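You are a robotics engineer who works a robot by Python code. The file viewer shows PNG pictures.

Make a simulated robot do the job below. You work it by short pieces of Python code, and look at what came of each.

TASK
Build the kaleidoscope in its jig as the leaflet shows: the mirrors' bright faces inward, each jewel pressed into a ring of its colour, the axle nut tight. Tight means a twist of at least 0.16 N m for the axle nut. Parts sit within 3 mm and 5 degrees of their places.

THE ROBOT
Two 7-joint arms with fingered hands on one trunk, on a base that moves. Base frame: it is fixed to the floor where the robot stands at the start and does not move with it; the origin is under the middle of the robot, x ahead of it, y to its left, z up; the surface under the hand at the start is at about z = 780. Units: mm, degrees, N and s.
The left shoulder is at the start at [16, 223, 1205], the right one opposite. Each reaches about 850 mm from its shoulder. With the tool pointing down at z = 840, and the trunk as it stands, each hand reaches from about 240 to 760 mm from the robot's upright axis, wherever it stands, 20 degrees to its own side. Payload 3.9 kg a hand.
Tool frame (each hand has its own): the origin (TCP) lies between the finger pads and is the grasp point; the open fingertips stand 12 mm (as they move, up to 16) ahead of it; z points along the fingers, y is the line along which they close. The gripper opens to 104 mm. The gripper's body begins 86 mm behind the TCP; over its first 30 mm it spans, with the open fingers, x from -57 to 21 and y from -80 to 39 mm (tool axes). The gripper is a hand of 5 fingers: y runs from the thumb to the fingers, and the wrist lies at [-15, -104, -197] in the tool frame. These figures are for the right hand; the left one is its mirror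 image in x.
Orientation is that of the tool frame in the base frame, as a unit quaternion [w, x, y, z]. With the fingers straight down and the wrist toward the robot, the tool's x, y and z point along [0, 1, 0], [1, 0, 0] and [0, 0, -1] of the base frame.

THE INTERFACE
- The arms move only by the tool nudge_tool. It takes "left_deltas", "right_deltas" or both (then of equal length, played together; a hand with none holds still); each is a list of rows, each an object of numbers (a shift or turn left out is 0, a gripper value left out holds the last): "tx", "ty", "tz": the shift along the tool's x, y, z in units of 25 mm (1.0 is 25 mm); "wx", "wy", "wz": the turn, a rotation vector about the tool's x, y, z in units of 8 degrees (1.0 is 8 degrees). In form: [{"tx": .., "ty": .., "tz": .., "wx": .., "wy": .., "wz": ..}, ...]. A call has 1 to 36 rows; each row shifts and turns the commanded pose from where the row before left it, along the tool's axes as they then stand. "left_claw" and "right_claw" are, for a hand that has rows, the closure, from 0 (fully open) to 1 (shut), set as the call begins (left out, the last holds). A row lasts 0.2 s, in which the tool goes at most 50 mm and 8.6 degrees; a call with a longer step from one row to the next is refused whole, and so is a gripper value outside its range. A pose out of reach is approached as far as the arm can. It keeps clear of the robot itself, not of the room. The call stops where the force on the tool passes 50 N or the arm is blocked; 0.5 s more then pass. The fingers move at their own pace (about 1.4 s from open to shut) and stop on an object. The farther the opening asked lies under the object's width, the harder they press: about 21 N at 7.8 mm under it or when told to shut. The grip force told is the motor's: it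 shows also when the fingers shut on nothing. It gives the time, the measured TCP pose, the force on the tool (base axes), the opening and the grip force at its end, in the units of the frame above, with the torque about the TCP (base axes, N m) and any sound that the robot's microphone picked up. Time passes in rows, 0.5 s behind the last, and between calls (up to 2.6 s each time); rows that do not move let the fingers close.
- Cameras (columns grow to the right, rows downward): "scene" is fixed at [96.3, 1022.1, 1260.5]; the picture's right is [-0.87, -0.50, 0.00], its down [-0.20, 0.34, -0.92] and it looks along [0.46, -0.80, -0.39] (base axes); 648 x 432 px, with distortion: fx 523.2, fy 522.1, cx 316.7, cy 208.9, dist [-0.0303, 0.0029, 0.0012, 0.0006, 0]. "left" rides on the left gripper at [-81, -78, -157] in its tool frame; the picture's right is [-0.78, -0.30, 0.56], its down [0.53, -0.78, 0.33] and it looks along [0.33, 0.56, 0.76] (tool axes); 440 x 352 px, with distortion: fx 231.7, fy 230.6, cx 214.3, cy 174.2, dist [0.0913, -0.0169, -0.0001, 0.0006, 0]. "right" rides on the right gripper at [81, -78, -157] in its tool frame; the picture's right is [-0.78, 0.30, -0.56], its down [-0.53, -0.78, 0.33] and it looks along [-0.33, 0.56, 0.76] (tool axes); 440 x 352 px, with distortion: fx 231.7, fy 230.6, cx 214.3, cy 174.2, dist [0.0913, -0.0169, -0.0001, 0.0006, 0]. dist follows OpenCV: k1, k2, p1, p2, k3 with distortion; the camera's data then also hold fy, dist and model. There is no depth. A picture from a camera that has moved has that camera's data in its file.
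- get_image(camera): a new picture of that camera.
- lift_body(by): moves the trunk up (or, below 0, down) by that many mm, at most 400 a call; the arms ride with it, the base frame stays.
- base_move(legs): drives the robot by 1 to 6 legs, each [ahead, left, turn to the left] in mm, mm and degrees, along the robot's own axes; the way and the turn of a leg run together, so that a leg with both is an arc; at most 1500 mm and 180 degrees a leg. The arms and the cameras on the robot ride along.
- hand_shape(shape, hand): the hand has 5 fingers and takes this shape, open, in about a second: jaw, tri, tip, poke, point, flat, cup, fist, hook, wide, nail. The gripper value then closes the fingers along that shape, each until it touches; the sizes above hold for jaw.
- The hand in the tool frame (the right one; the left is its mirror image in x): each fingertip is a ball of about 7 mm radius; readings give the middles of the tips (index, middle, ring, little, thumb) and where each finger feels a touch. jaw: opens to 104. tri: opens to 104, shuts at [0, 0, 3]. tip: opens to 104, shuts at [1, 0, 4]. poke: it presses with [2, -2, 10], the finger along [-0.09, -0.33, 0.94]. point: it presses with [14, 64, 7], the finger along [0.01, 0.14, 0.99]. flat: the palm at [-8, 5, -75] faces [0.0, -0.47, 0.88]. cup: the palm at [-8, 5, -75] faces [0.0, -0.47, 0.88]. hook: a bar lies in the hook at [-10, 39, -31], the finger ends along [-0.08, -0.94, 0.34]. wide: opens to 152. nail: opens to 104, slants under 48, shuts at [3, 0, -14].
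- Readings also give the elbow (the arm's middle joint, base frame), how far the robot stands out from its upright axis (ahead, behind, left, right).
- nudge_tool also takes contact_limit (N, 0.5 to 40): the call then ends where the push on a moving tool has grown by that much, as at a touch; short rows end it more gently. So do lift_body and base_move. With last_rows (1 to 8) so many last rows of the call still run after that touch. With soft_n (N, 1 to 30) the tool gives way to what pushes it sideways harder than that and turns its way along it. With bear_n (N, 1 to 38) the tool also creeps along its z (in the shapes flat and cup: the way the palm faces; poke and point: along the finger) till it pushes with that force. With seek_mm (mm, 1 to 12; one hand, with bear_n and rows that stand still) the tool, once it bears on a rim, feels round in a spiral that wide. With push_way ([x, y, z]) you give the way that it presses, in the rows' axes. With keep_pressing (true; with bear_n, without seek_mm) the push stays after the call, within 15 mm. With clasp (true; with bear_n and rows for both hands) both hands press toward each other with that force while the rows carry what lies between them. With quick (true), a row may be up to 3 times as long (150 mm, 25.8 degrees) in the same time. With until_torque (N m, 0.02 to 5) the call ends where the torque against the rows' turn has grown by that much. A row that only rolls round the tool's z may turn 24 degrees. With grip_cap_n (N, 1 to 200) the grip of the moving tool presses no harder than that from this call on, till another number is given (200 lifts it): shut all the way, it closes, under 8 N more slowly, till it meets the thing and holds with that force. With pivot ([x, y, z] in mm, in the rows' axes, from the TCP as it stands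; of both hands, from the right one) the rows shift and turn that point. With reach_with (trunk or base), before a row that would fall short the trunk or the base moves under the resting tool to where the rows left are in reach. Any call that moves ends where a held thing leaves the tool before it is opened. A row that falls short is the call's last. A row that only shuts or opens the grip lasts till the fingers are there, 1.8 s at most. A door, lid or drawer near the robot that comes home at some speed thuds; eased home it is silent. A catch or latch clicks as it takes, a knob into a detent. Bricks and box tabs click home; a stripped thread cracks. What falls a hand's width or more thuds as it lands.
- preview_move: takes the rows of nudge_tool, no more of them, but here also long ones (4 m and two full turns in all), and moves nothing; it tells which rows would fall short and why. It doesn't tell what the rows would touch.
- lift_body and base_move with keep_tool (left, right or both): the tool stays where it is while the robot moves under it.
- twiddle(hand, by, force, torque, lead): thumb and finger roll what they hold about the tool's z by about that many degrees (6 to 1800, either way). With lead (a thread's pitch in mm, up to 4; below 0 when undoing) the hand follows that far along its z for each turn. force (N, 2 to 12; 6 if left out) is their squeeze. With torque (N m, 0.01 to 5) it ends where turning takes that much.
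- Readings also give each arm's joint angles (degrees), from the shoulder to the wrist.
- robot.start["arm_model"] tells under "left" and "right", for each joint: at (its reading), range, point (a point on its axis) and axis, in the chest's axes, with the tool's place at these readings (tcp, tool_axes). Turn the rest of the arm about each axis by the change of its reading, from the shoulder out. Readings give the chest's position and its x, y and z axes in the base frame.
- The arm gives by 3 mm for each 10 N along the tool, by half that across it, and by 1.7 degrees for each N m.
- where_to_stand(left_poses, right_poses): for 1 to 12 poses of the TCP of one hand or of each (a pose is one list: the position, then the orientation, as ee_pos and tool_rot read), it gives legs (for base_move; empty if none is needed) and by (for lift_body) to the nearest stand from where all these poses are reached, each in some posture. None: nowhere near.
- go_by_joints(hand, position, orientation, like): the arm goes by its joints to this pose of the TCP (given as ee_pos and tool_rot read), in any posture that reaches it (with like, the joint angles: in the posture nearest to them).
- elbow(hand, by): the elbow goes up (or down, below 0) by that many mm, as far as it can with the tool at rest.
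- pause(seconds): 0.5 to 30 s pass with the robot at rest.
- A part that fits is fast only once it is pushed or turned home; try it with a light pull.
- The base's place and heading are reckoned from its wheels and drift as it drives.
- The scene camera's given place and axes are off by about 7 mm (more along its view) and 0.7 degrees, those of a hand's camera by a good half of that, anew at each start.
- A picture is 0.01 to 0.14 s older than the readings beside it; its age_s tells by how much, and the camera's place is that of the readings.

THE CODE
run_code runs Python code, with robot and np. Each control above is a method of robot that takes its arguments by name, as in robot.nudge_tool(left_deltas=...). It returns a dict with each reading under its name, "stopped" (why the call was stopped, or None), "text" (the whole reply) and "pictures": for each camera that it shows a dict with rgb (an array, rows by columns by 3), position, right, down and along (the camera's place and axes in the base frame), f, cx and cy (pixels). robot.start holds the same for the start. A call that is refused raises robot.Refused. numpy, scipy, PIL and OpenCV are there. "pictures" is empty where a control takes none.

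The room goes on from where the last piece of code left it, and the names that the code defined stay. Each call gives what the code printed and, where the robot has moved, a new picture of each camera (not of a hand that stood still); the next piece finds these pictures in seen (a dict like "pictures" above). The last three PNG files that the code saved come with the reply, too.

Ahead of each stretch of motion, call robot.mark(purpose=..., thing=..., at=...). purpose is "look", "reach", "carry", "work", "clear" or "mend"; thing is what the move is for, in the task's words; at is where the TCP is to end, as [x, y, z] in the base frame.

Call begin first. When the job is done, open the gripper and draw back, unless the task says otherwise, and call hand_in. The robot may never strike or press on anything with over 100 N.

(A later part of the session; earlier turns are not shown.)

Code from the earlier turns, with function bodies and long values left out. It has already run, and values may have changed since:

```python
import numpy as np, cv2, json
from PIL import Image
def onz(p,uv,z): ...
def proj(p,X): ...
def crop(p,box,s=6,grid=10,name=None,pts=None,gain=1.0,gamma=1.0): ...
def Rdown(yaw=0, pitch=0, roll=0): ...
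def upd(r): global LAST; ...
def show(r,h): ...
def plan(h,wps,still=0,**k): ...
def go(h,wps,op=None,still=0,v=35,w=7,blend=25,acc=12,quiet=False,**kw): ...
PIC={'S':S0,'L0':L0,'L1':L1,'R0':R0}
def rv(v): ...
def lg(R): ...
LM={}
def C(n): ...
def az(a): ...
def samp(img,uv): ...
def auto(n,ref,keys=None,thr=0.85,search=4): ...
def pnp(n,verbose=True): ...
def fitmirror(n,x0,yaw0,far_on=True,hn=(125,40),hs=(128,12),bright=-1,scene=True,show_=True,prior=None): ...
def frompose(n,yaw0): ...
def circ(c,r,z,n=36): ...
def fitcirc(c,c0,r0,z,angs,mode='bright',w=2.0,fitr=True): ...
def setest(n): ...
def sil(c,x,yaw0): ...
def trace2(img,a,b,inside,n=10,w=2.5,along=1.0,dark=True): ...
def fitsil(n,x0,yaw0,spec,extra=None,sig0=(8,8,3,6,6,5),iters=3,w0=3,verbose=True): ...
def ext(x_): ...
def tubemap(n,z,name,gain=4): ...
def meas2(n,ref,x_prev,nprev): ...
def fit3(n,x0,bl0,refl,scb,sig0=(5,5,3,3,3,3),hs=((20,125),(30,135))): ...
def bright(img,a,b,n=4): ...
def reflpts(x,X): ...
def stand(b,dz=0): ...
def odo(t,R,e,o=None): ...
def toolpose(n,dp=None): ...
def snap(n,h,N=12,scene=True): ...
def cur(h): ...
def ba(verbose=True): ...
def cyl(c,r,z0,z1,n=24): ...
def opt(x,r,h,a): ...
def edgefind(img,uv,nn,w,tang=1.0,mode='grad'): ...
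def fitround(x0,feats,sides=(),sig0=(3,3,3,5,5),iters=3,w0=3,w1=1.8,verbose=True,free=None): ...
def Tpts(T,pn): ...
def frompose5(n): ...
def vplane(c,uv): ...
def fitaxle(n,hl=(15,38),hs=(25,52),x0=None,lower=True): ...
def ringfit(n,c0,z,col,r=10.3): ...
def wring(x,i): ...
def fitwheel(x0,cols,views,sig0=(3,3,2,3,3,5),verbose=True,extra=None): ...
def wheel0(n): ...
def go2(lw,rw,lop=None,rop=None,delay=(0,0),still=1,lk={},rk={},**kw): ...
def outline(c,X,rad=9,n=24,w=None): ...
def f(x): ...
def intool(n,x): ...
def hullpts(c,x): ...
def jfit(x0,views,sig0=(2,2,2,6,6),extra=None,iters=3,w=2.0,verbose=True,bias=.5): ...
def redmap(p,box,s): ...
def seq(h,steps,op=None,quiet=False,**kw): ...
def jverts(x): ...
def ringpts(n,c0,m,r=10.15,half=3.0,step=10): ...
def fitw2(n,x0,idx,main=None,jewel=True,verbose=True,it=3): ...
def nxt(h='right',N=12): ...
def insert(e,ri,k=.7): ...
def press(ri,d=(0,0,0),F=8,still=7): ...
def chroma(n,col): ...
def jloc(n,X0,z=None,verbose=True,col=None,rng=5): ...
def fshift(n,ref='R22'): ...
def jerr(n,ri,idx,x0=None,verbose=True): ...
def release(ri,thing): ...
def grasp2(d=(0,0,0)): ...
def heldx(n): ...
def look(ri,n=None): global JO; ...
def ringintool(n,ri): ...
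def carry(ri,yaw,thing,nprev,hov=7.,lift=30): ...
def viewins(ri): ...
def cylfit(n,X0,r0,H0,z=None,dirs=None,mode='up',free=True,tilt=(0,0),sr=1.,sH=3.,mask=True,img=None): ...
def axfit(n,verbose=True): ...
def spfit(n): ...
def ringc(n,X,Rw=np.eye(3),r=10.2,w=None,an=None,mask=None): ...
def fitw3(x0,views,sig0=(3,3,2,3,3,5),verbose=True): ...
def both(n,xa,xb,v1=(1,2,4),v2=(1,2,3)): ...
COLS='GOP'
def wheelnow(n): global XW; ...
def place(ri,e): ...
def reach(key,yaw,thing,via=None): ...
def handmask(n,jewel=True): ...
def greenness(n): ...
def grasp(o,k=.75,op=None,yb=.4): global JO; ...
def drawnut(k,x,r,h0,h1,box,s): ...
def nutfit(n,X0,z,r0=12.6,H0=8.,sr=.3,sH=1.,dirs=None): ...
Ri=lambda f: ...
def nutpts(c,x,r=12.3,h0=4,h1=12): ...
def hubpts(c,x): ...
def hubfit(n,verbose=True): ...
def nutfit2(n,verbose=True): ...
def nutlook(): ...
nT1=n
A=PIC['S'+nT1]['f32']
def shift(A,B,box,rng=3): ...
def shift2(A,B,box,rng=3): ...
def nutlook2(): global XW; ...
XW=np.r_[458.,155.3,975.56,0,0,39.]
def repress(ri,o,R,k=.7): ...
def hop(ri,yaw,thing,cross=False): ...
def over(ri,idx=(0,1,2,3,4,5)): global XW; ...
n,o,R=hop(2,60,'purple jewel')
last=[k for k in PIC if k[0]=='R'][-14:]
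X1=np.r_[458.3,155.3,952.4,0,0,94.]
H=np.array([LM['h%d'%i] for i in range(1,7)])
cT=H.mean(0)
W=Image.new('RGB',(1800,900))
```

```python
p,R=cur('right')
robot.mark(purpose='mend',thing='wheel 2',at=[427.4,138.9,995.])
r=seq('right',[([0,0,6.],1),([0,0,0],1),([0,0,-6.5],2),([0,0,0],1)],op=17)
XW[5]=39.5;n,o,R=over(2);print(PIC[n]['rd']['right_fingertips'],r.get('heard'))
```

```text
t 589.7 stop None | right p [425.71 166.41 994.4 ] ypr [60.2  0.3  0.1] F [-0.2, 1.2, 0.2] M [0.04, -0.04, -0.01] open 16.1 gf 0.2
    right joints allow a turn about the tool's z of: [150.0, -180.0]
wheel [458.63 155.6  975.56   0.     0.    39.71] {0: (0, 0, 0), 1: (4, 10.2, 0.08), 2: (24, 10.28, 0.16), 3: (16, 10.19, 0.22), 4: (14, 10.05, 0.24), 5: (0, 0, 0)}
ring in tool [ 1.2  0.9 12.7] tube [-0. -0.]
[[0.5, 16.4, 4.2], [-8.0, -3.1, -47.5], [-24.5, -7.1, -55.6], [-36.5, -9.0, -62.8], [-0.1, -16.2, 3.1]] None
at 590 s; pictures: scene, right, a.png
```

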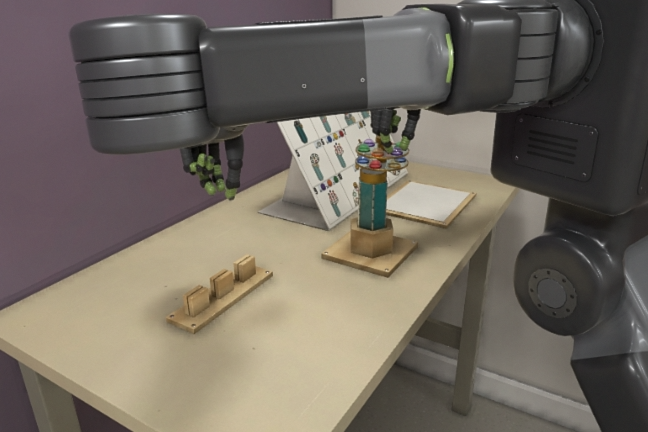

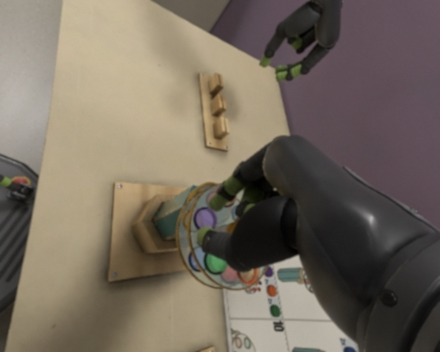

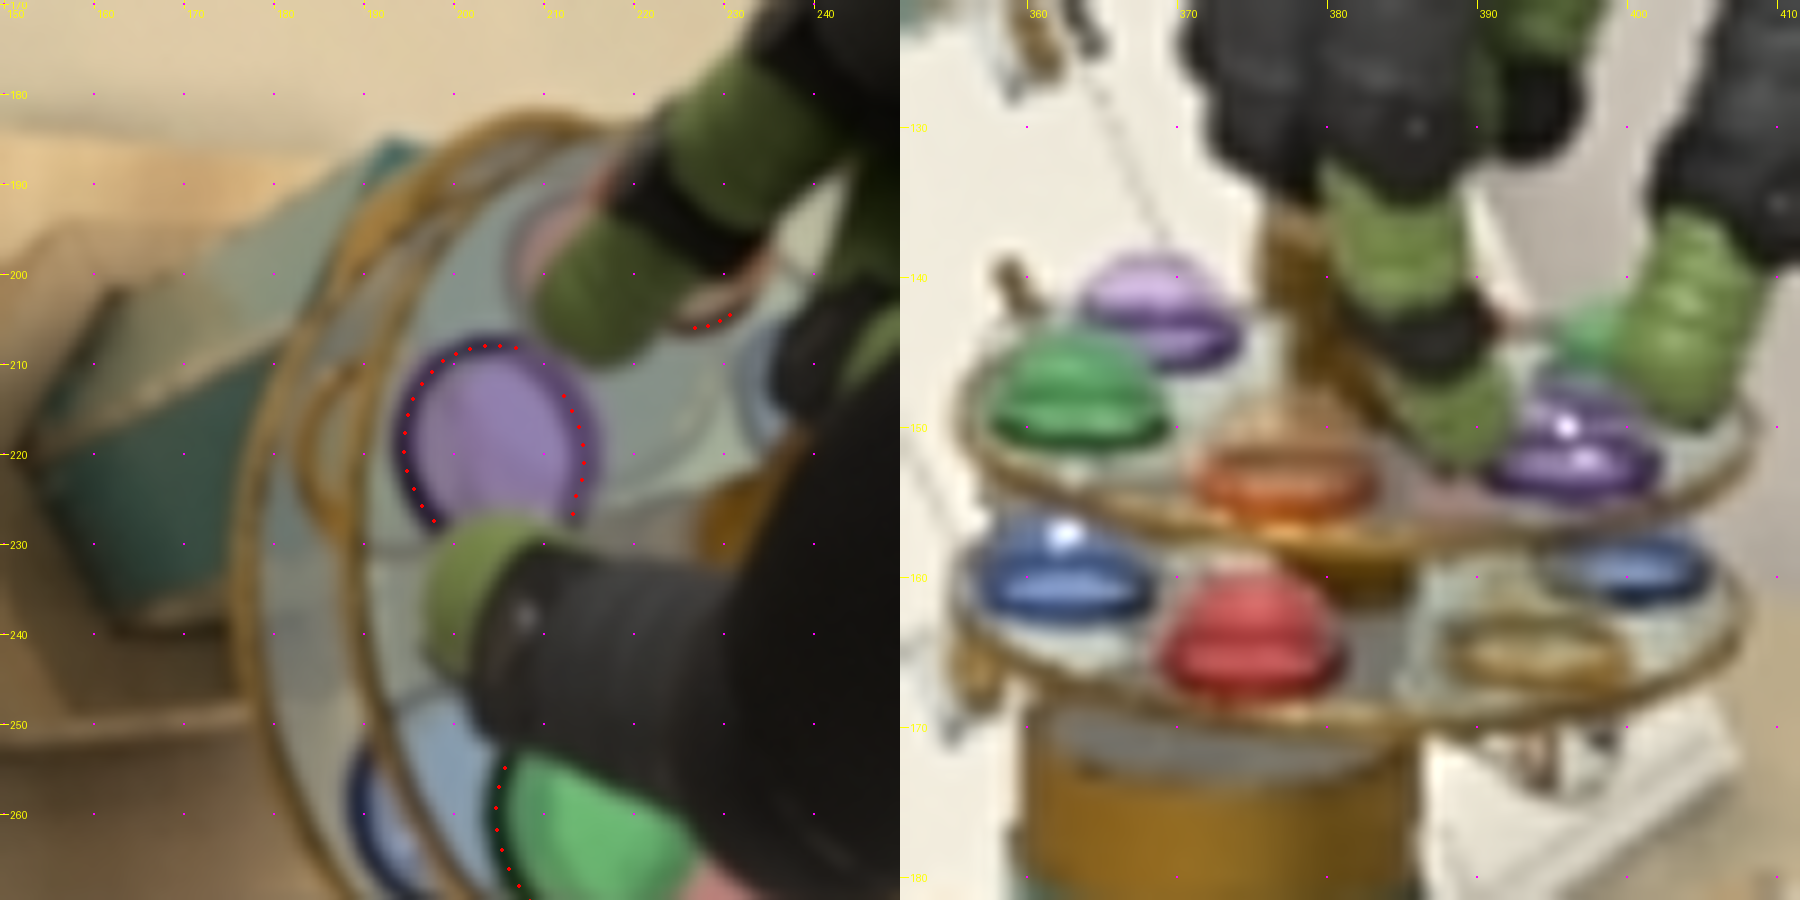

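```python
t,R=toolpose(n);piv=R.T@(np.array([458.6,155.6,t[2]])-t);print(np.round(piv,1))
rows=[{'wz':-a/8} for a in (3,5,6.5,7,7,7,6,4.5,3)]
r=upd(robot.nudge_tool(right_deltas=rows,pivot=[float(piv[0]),float(piv[1]),0.],contact_limit=3));show(r,'right');print(r.get('heard'))
XW[5]=88.;n,o,R=over(2)
x,ob=fitwheel(X1,'RYB',{'S'+n:[0,1,2,5]},sig0=(.6,.6,.5,1,1,8),verbose=False);print('wheel 1',np.round(x,1))
```

```text
[-33.3   6.6  -0.1]
t 592.1 stop None | right p [430.45 138.64 993.7 ] ypr [109.2  -0.2   0.3] F [-0.7, 0.3, -0.3] M [-0.03, 0.02, -0.03] open 16.1 gf 0.1
    right joints allow a turn about the tool's z of: [210.0, -130.0]
None
wheel [458.56 156.12 975.56   0.     0.    89.24] {0: (0, 0, 0), 1: (2, 10.4, 0.08), 2: (25, 10.21, 0.16), 3: (16, 10.14, 0.21), 4: (14, 9.9, 0.36), 5: (0, 0, 0)}
ring in tool [ 1.7  1.1 13.1] tube [-0. -0.]
wheel 1 [457.8 155.2 952.5   0.1  -0.3  94.1]
at 592 s; pictures: scene, right, a.png
```

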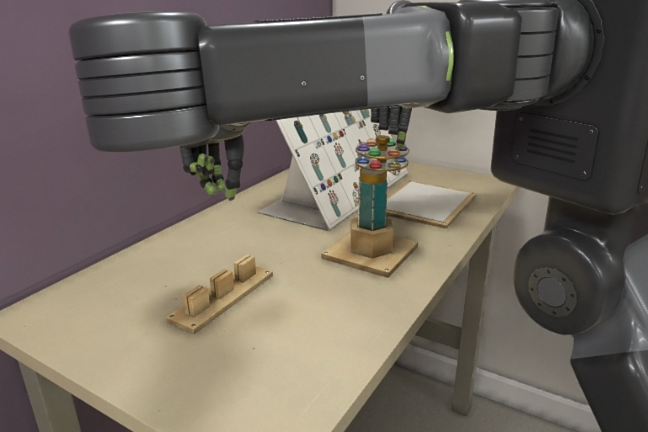

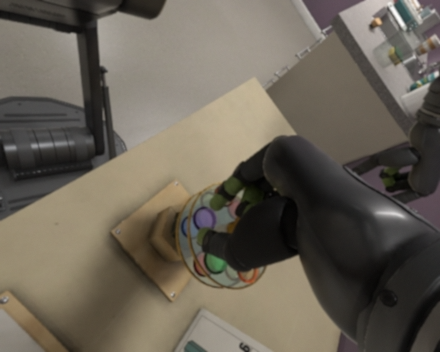

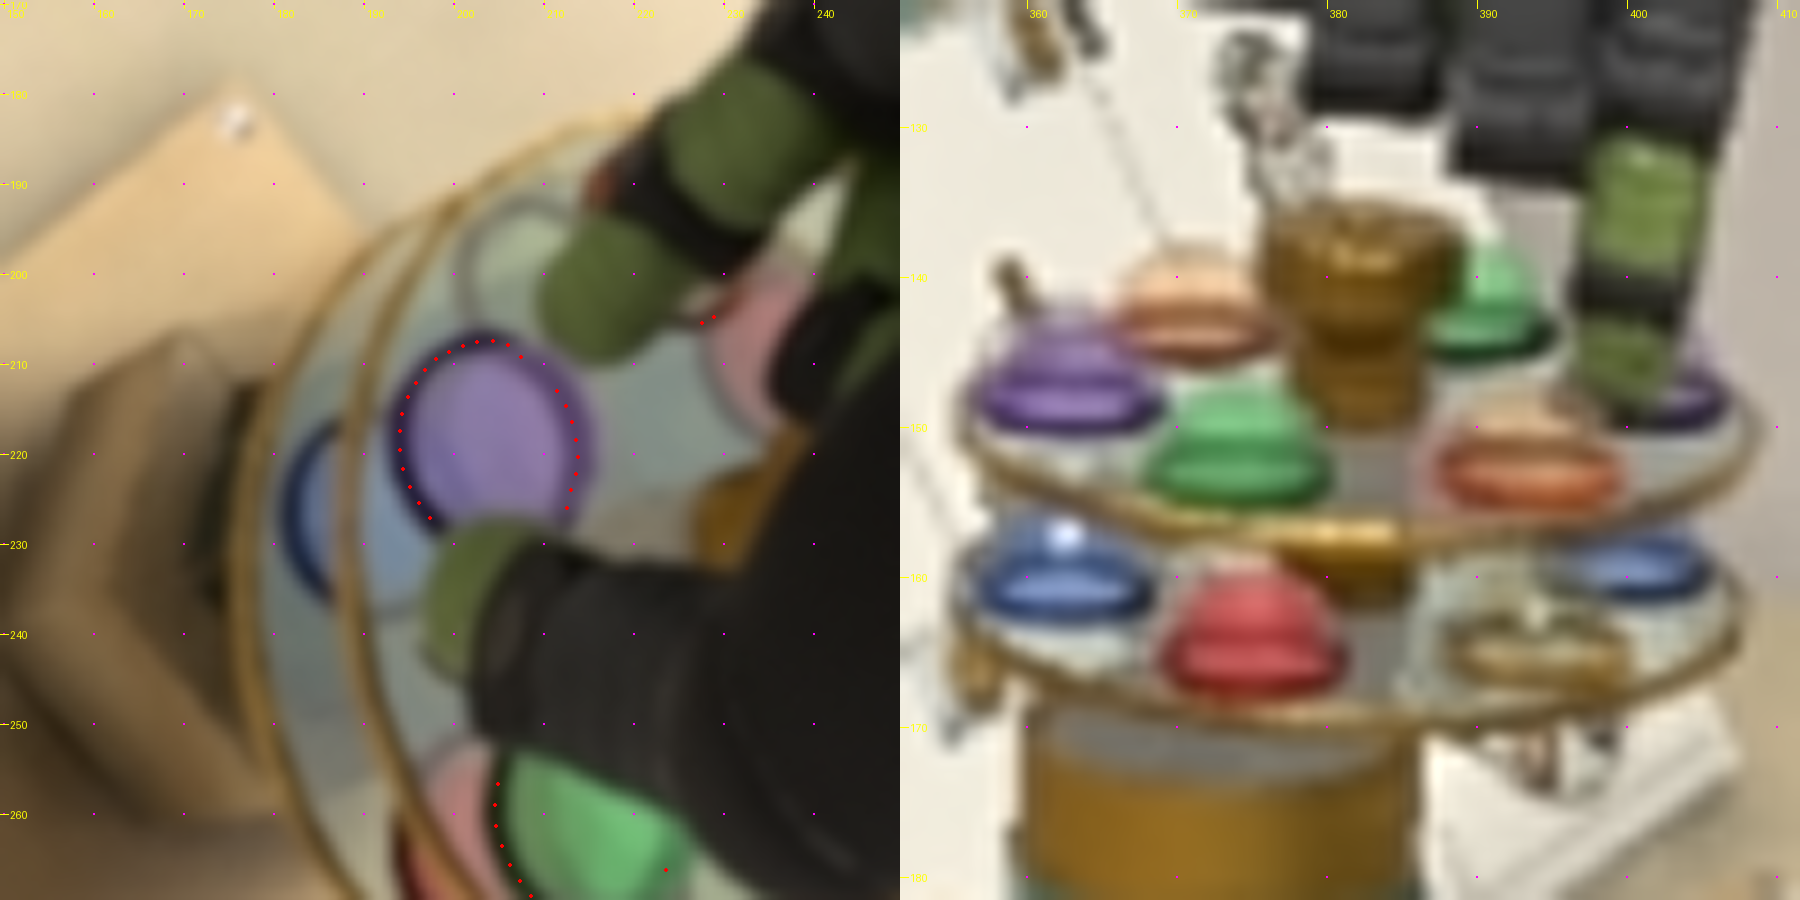

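```python
W=Image.new('RGB',(1800,1500))
for j,(k,idx) in enumerate([('R165',[0,1,2,3,5]),('R168',[1,2,3,5]),('R163',[0,1,3,4]),('R175',[2,3,4])]):
    c=C(k);best=[]
    x2,P,m=fitw2(k,np.r_[458,155,975.56,0,0,42.],[0,1,2,3,4,5],jewel=False,verbose=False)
    x=np.r_[x2[:2],952.4,0,0,93.];an=np.arange(0,360,10)
    def score(xx):
        s=0
        for i in idx:
            P3=[proj(c,wring(xx,i)+r_*np.array([az(a) for a in an])) for r_ in(8.,10.2,12.6)]
            ok=np.all([m[np.round(P[:,1]).astype(int),np.round(P[:,0]).astype(int)]==0 for P in P3],0)
            v=[samp(c['f32'],P).mean(1) for P in P3];s+=(np.clip(np.minimum(v[0]-v[1],v[2]-v[1]),-5,20)*ok).sum()
        return s
    from scipy.optimize import minimize
    s=minimize(lambda d:-score(x+[d[0],d[1],0,0,0,d[2]]),[0,0,0],method='Nelder-Mead',options=dict(initial_simplex=[[0,0,0],[1,0,0],[0,1,0],[0,0,2]]))
    x=x+[s.x[0],s.x[1],0,0,0,s.x[2]];print(k,np.round(x2,1),np.round(x,1))
    u,v=np.round(proj(c,x[:3]+[0,0,8])).astype(int)
    W.paste(crop(PIC[k],(u-60,v-55,u+60,v+55),6,gain=1.3,pts=np.concatenate([proj(c,wring(x,i)+10.2*np.array([az(a) for a in an[::2]])) for i in range(6)])),(900*(j%2),700*(j//2)))
W.save('a.png')
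```

```text
R165 [458.8 154.6 975.6   0.    0.   41.3] [459.  154.8 952.4   0.    0.   94.9]
R168 [458.2 154.1 975.6   0.    0.   44.1] [458.  153.9 952.4   0.    0.   96.2]
R163 [456.5 156.1 975.6   0.    0.   38.5] [456.8 156.9 952.4   0.    0.   92.8]
R175 [458.2 155.6 975.6   0.    0.   41.3] [459.3 155.5 952.4   0.    0.   94.3]
at 592 s; pictures: a.png
```

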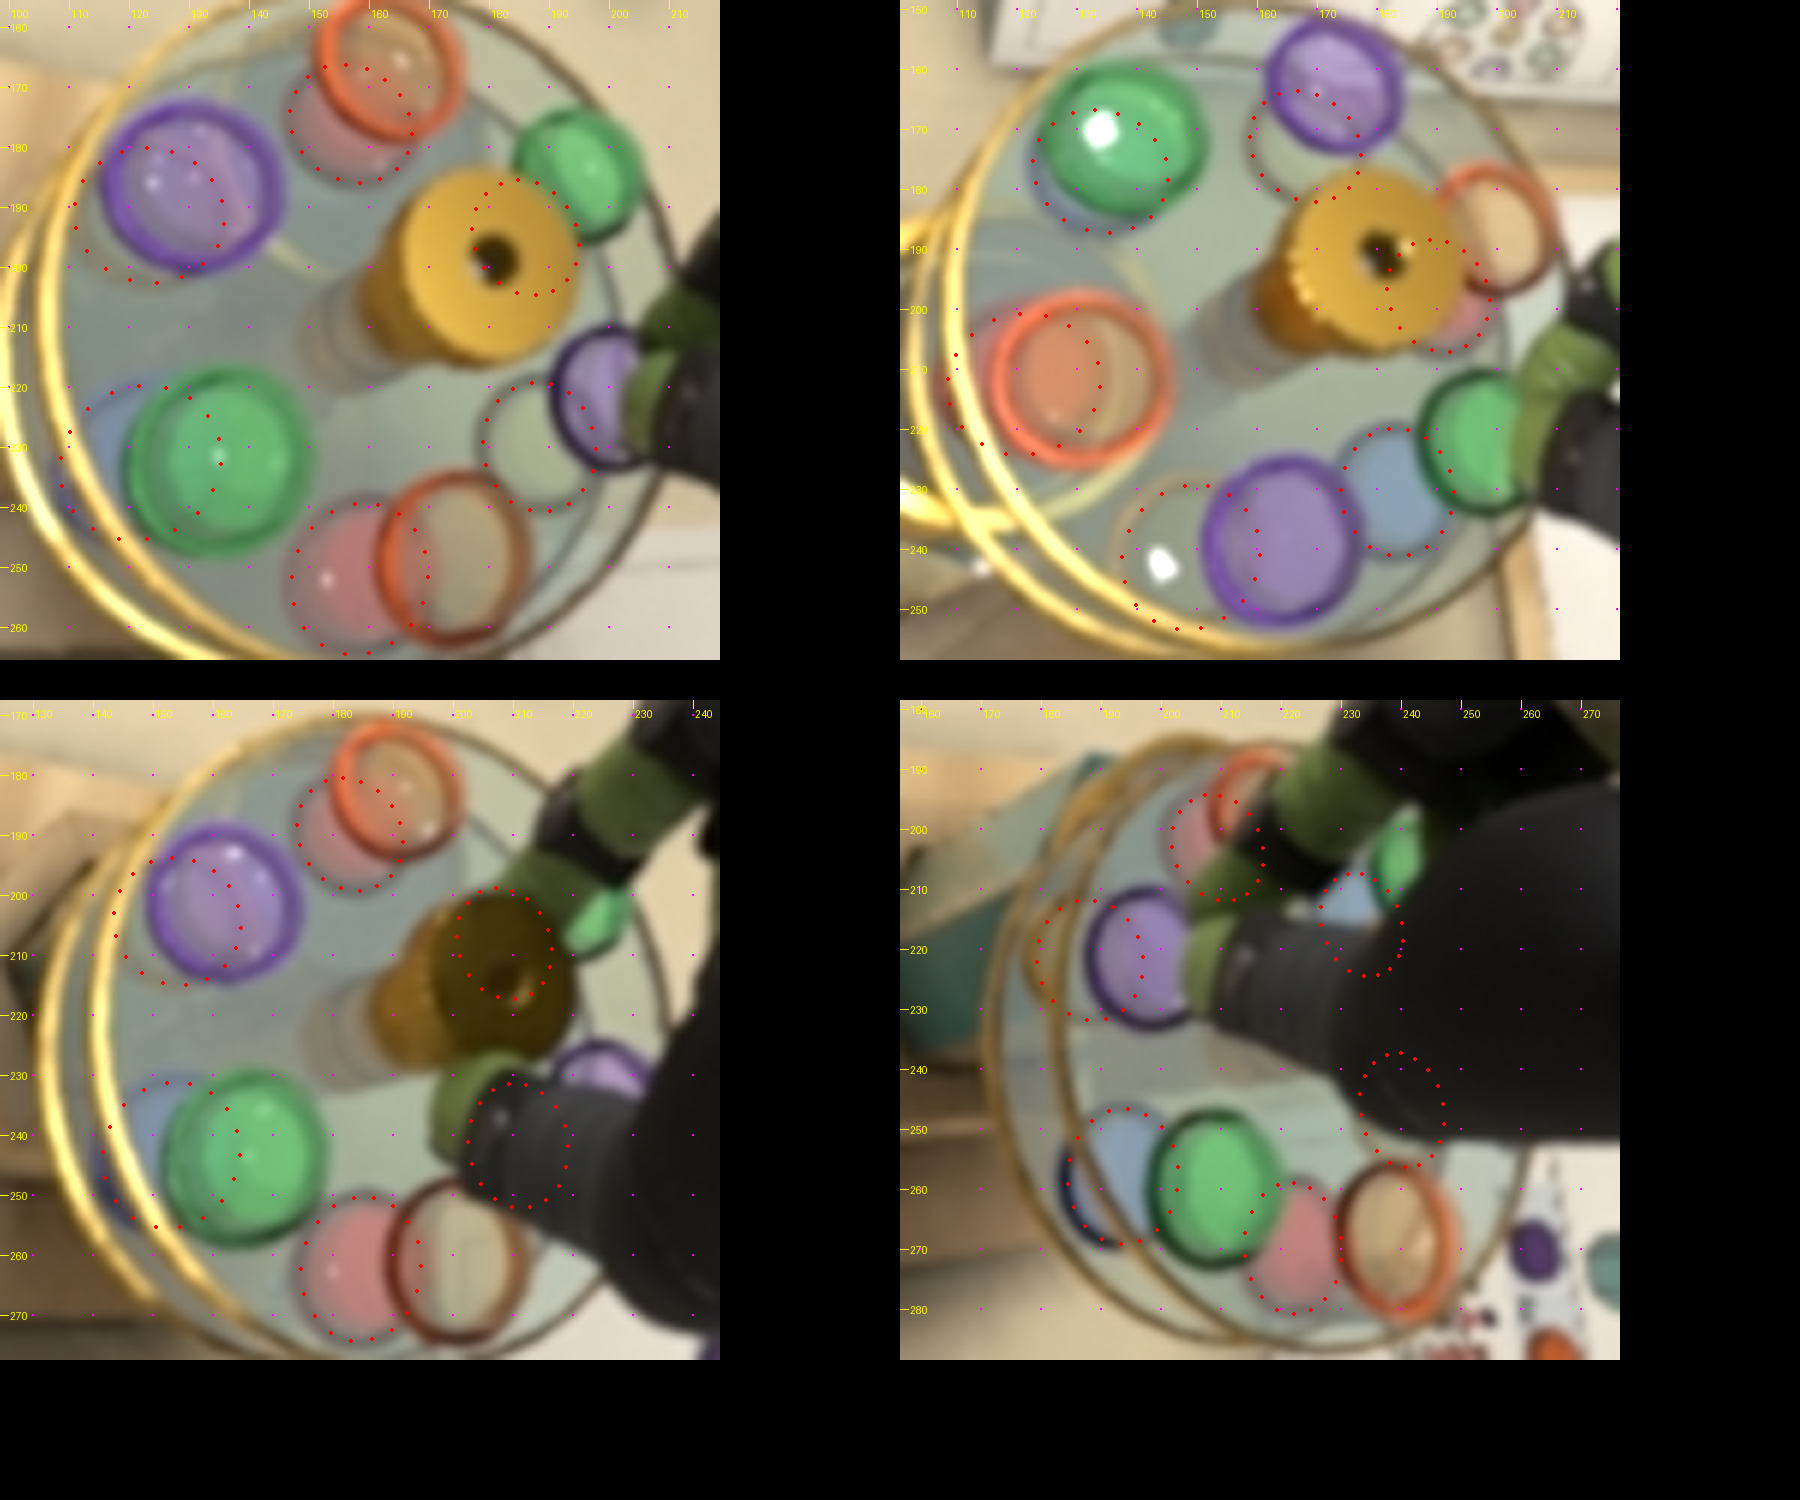

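```python
nS=n;c=C(nS)
xr,T=fitround(np.r_[458.5,156.1,952.4,0,0],[(nS,'r',0.,np.arange(200,262,6),'up',.3)],sig0=(.3,.3,.1,.1,.1),free={'r':(48.5,1.5)});RW=xr[5]
AX=np.array([458.3,155.3,0])
def rimpose(a,gap):
    Rg=rv(-25*az(a-90))@Rdown(a-90,0,0);d=np.sqrt((RW+6.6+gap)**2-16.3**2)
    return AX+d*az(a)+[0,0,954.8]-Rg@np.array([.2,0,3.6]),Rg
tg,Rg=rimpose(188,4.5);print(np.round(tg,1),np.round(Rg[:,2],2))
p,R=cur('right');Ri=lambda f:rv(lg(Rg@R.T)*f)@R
wps=[(p+[0,0,14],R),(AX+62*az(197)+[0,0,1006],Ri(.45)),(tg+9*az(188)+[0,0,16],Ri(.95)),(tg,Rg)]
rows=plan('right',wps,v=18,w=7,blend=8,acc=7);tx=robot.preview_move(right_deltas=rows)['text'];print(len(rows),tx)
if tx.startswith('every row'):
    robot.mark(purpose='mend',thing='wheel 1',at=[round(float(v),1) for v in rimpose(181.5,0)[0]])
    r=go('right',wps,v=18,w=7,blend=8,acc=7,still=1);print(r.get('heard'))
    n=nxt(N=8);t,R=toolpose(n);print(np.round(t,1),PIC[n]['rd']['right_fingertips'])
    W=Image.new('RGB',(1800,900));W.paste(crop(PIC[n],(180,165,280,265),9,gain=1.3,pts=proj(C(n),circ(AX,RW,952.4,72))),(0,0));W.paste(crop(PIC['S'+n],(362,122,432,182),13,gain=1.2),(900,0));W.save('a.png')
```

```text
fit [455.9  156.2  952.39  -0.    -0.01] {'r': 49.41} sd [0.86 0.32 0.1  0.1  0.1  0.7 ]
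  res px ['0.06±1.12']
[399.3 147.  958.1] [ 0.42  0.06 -0.91]
8 every row is in reach
right fingertips at the last pose, as now bent (base frame): [[398.0, 157.0, 955.0], [386.0, 136.0, 1005.0], [399.0, 134.0, 1019.0], [406.0, 134.0, 1030.0], [402.0, 125.0, 956.0]]
t 594.4 stop None | right p [398.28 146.47 958.3 ] ypr [ 98.    0.5 -25.2] F [-0.4, 0.0, -0.2] M [-0.02, 0.01, 0.01] open 16.1 gf 0.0
    right joints allow a turn about the tool's z of: [70.0, -220.0]
None
[398.1 146.7 958.6] [[0.5, 16.4, 4.2], [-8.0, -3.1, -47.5], [-24.5, -7.1, -55.6], [-36.5, -9.0, -62.8], [-0.1, -16.2, 3.1]]
at 594 s; pictures: scene, right, a.png
```

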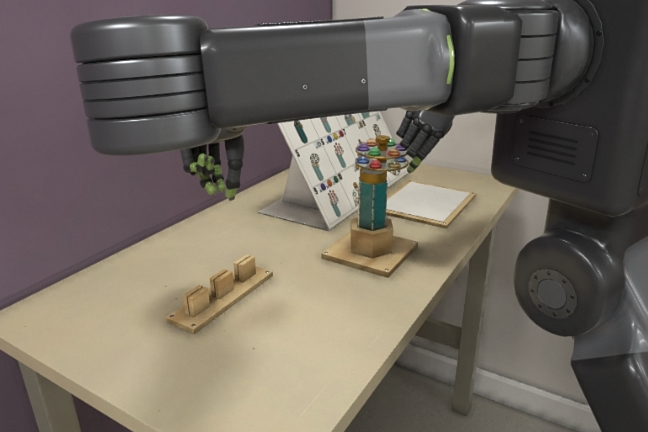

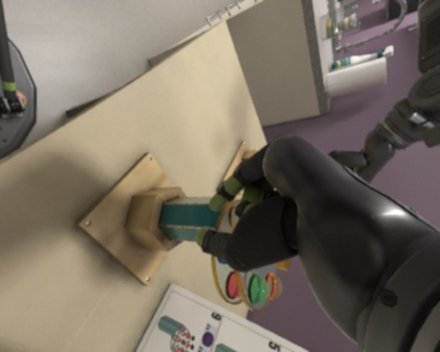

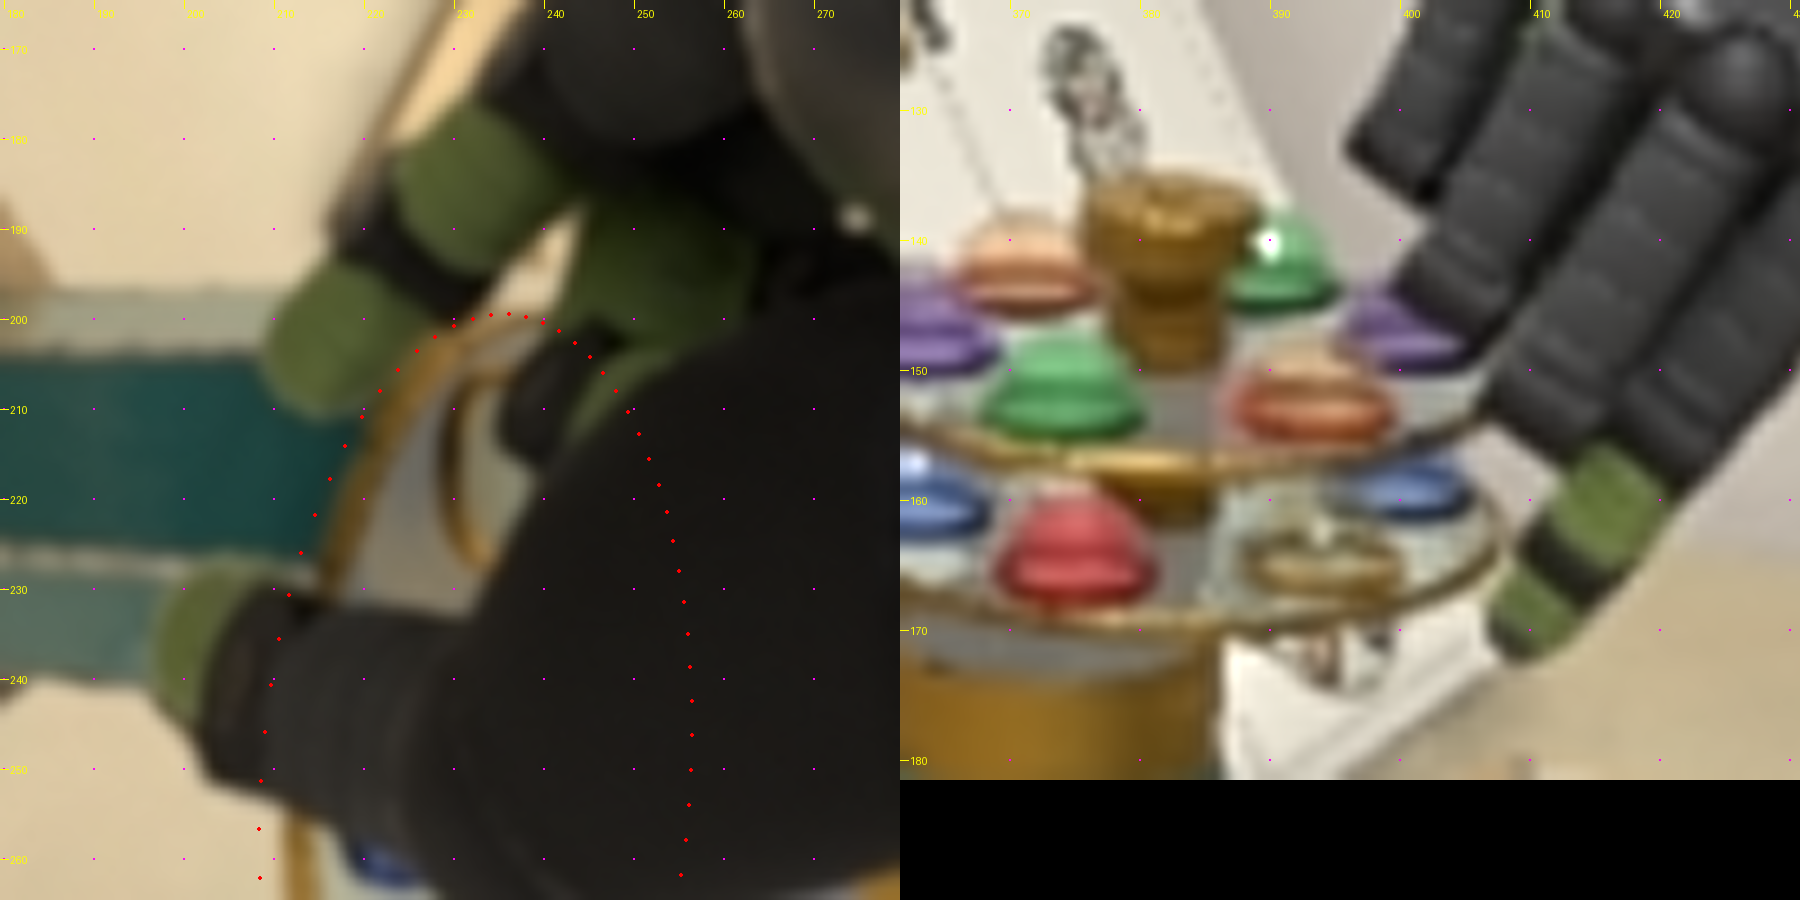

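```python
cs=C('SR175');an=np.arange(0,360,2)
for rr in (47,48,49): uv=proj(cs,circ(np.r_[457.8,155.2,0],rr,954,180));print(rr,np.round([uv[:,0].min(),uv[:,0].max()],1))
print(edgefind(cs['f32'],np.array([408.3,162.3]),np.array([1.,0]),2,tang=.5,mode='up'),edgefind(cs['f32'],np.array([355.3,160.5]),np.array([-1.,0]),2,tang=.5,mode='up'))
c=C(n);t,R=toolpose(n)
for uv,nn in [((214.5,226),(-.95,-.3)),((216.5,219),(-.95,-.3)),((219,213),(-.9,-.4)),((210.7,257),(-1,0)),((211,263),(-1,0))]:
    q=edgefind(c['f32'],np.array(uv,float),np.array(nn,float),2.5,tang=.6);X=onz(c,q,952.4);print(np.round(q,1),'r %.1f az %.0f'%(np.hypot(*(X-AX)[:2]),np.degrees(np.arctan2(*(X-AX)[1::-1]))%360))
for f in (0,4):
    X=t+R@np.array(PIC[n]['rd']['right_fingertips'][f]);print(np.round(X,1),'r %.1f'%np.hypot(*(X-AX)[:2]),np.round(proj(C('S'+n),X),1))
x,ob=fitwheel(X1,'RYB',{'S'+n:[0,1,2,5]},sig0=(.6,.6,.5,1,1,8),verbose=False);print('wheel 1',np.round(x,1))
x,ob=fitwheel(XW,COLS,{'S'+n:[0,1,3,4,5]},sig0=(.6,.6,.5,1,1,8),verbose=False);print('wheel 2',np.round(x,1))
```

```text
47 [356.  406.7]
48 [355.4 407.3]
49 [354.9 407.8]
[408.37 162.3 ] [354.67 160.5 ]
[215.1 226.2] r 46.4 az 188
[217.2 219.2] r 47.2 az 180
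[220.1 213.5] r 47.1 az 171
[210.8 257. ] r 45.6 az 221
[211.1 263. ] r 45.5 az 227
[397.2 163.1 954.4] r 61.6 [410.6 167.9]
[401.8 130.9 955.9] r 61.6 [414.4 161.9]
wheel 1 [457.9 155.2 952.5   0.1  -0.3  94.4]
wheel 2 [457.6 155.1 975.8  -0.   -0.1  88.5]
at 594 s; pictures: none, as the robot has not moved
```

```python
nW=n
r=seq('right',[(-4.5*az(188),2),(-3.2*az(188),3)],contact_limit=1.2);print(r.get('heard'))
def wlook():
    n=nxt(N=8);t,R=toolpose(n);print(np.round(t,1),'tube',shift2(A,PIC['S'+n]['f32'],(362,178,384,187))[0])
    x,ob=fitwheel(X1,'RYB',{'S'+n:[0,1,2,5]},sig0=(2,1,.5,1,1,8),verbose=False);print('wheel 1',np.round(x,1))
    x,ob=fitwheel(XW,COLS,{'S'+n:[0,1,3,4,5]},sig0=(2,1,.5,1,1,8),verbose=False);print('wheel 2',np.round(x,1))
    W=Image.new('RGB',(1800,900));W.paste(crop(PIC[n],(180,165,280,265),9,gain=1.3),(0,0));W.paste(crop(PIC['S'+n],(352,122,422,182),13,gain=1.2),(900,0));W.save('a.png');return n
n=wlook()
```

```text
t 595.7 stop None | right p [404.08 146.32 958.7 ] ypr [ 98.    0.5 -25.1] F [-0.5, 0.0, -0.2] M [-0.04, -0.03, 0.0] open 16.1 gf 0.0
    right joints allow a turn about the tool's z of: [160.0, -220.0]
None
[403.9 146.6 958.5] tube [-0.   -0.05]
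wheel 1 [458.  155.3 952.5   0.   -0.4  94.3]
wheel 2 [457.6 155.1 975.8  -0.1  -0.1  88.4]
at 596 s; pictures: scene, right, a.png
```

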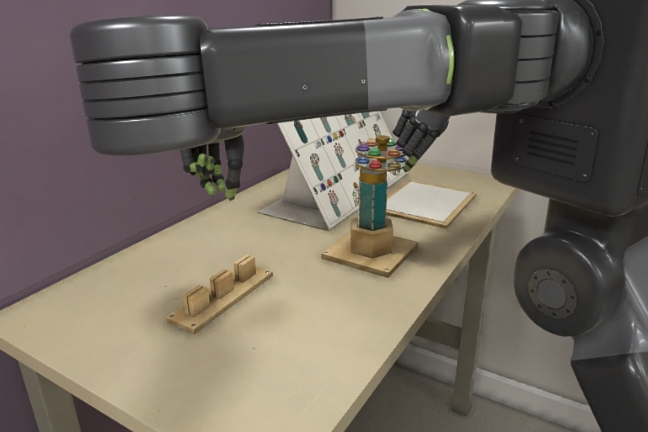

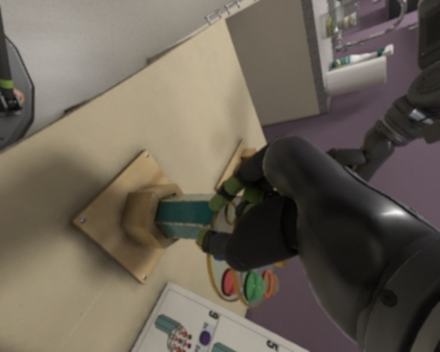

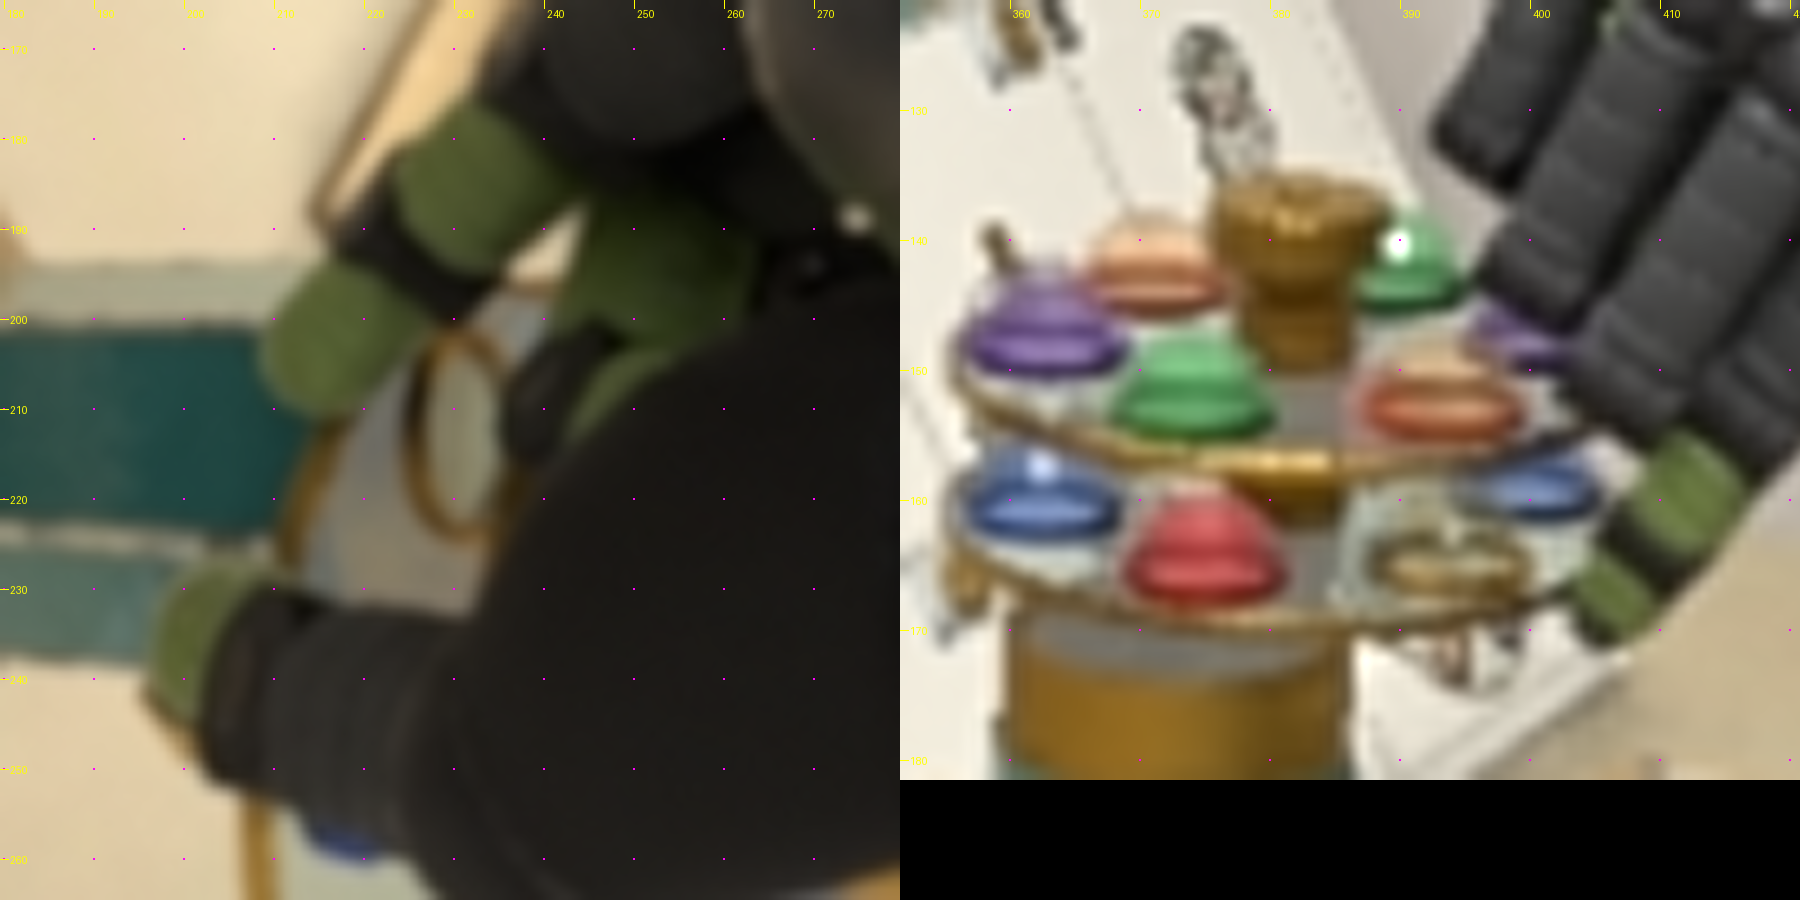

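```python
r=seq('right',[(-2.4*az(188),2),(5.5*az(95),3)],contact_limit=3);print(r.get('heard'))
n=wlook()
```

```text
t 597.1 stop None | right p [407.23 152.75 959.2 ] ypr [ 98.    0.5 -25.1] F [-1.9, -1.0, 0.9] M [0.02, -0.03, -0.08] open 16.6 gf 0.0
    right_touch: [-, -, -, -, [-4.4, -16.5, 6.3]]
    right joints allow a turn about the tool's z of: [150.0, -220.0]
None
[406.4 152.7 959. ] tube [-0.1 -0. ]
wheel 1 [458.5 155.3 952.5  -0.5   0.4  90. ]
wheel 2 [458.8 155.2 975.6   0.    0.4  86.5]
at 597 s; pictures: scene, right, a.png
```

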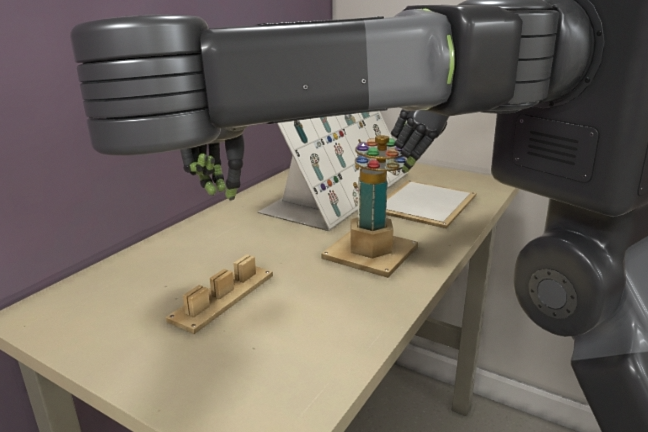

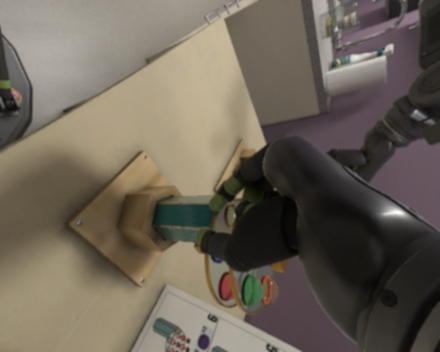

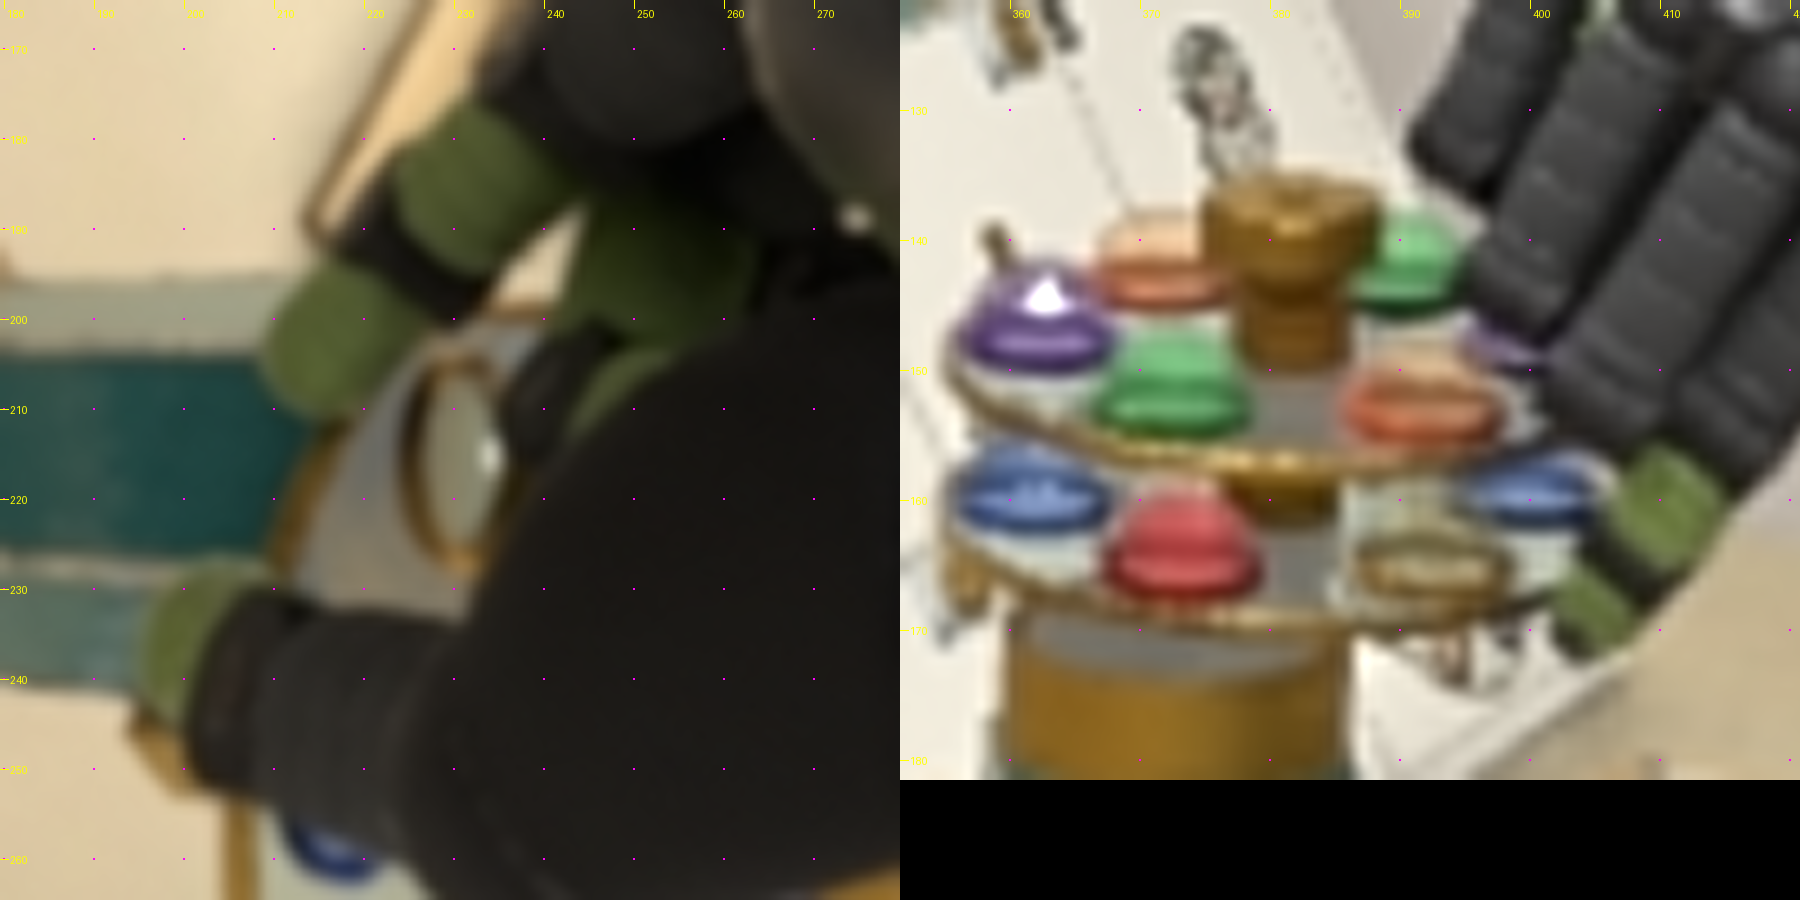

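```python
p,R=cur('right');Rg=Rdown(55,0,0);tg=np.array([385.,35.,1030.])
robot.mark(purpose='clear',thing='kaleidoscope',at=[385.,35.,1030.])
r=seq('right',[(5*az(195),1),(11*az(190),1)]);print(r.get('heard'))
p,R=cur('right');Ri=lambda f:rv(lg(Rg@R.T)*f)@R
wps=[(np.array([365.,135.,975.]),Ri(.15)),(tg,Rg)]
rows=plan('right',wps,v=30,w=7,blend=20,acc=9);tx=robot.preview_move(right_deltas=rows)['text'];print(len(rows),tx)
if tx.startswith('every row'):
    r=go('right',wps,op=70,v=30,w=7,blend=20,acc=9);print(r.get('heard'))
n=nxt(N=12);nF=n
x,ob=fitwheel(X1,'RYB',{'S'+n:[0,1,2,5]},sig0=(2,1,.5,1,1,8),verbose=False);print('wheel 1',np.round(x,1))
x,ob=fitwheel(XW,COLS,{'S'+n:[0,1,2,3,4,5]},sig0=(2,1,.5,1,1,8),verbose=False);print('wheel 2',np.round(x,1))
B=PIC['S'+n]['f32'];A0=PIC['SR149']['f32']
for name,box in dict(cap=(362,178,384,187),cap_top=(361,169,384,176),tube_mid=(356,195,388,205),tube_low=(357,214,386,222),jig=(348,226,395,240)).items(): print(name,shift2(A0,B,box))
u,v=np.round(proj(C(n),[458,165,940])).astype(int)
W=Image.new('RGB',(1800,1400));W.paste(crop(PIC['S'+n],(340,120,420,260),10,gain=1.1),(0,0));W.paste(crop(PIC[n],(u-62,v-70,u+62,v+70),8,gain=1.2),(805,0));W.save('a.png')
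```

```text
t 597.9 stop None | right p [391.25 150.02 958.5 ] ypr [ 98.    0.5 -25.2] F [-0.2, 0.8, 0.4] M [-0.04, 0.02, 0.0] open 15.5 gf 0.1
    right joints allow a turn about the tool's z of: [60.0, -220.0]
None
10 every row is in reach
right fingertips at the last pose, as now bent (base frame): [[395.0, 42.0, 1026.0], [390.0, 22.0, 1077.0], [402.0, 9.0, 1084.0], [410.0, 1.0, 1091.0], [376.0, 16.0, 1027.0]]
t 600.4 stop None | right p [ 384.92   34.56 1029.5 ] ypr [54.8 -0.4 -0. ] F [0.9, -0.3, -0.8] M [0.01, 0.01, -0.02] open 73.4 gf 0.0
    right joints allow a turn about the tool's z of: [160.0, -170.0]
None
wheel 1 [458.5 155.3 952.4  -0.5   0.5  89.4]
wheel 2 [458.2 155.3 975.7  -0.    0.7  84.8]
cap (array([-0.7 ,  0.05]), 0.981)
cap_top (array([-0., -0.]), 0.975)
tube_mid (array([-0.1 ,  0.05]), 0.982)
tube_low (array([-0.25, -0.05]), 0.973)
jig (array([-0.05, -0.  ]), 0.998)
at 600 s; pictures: scene, right, a.png
```

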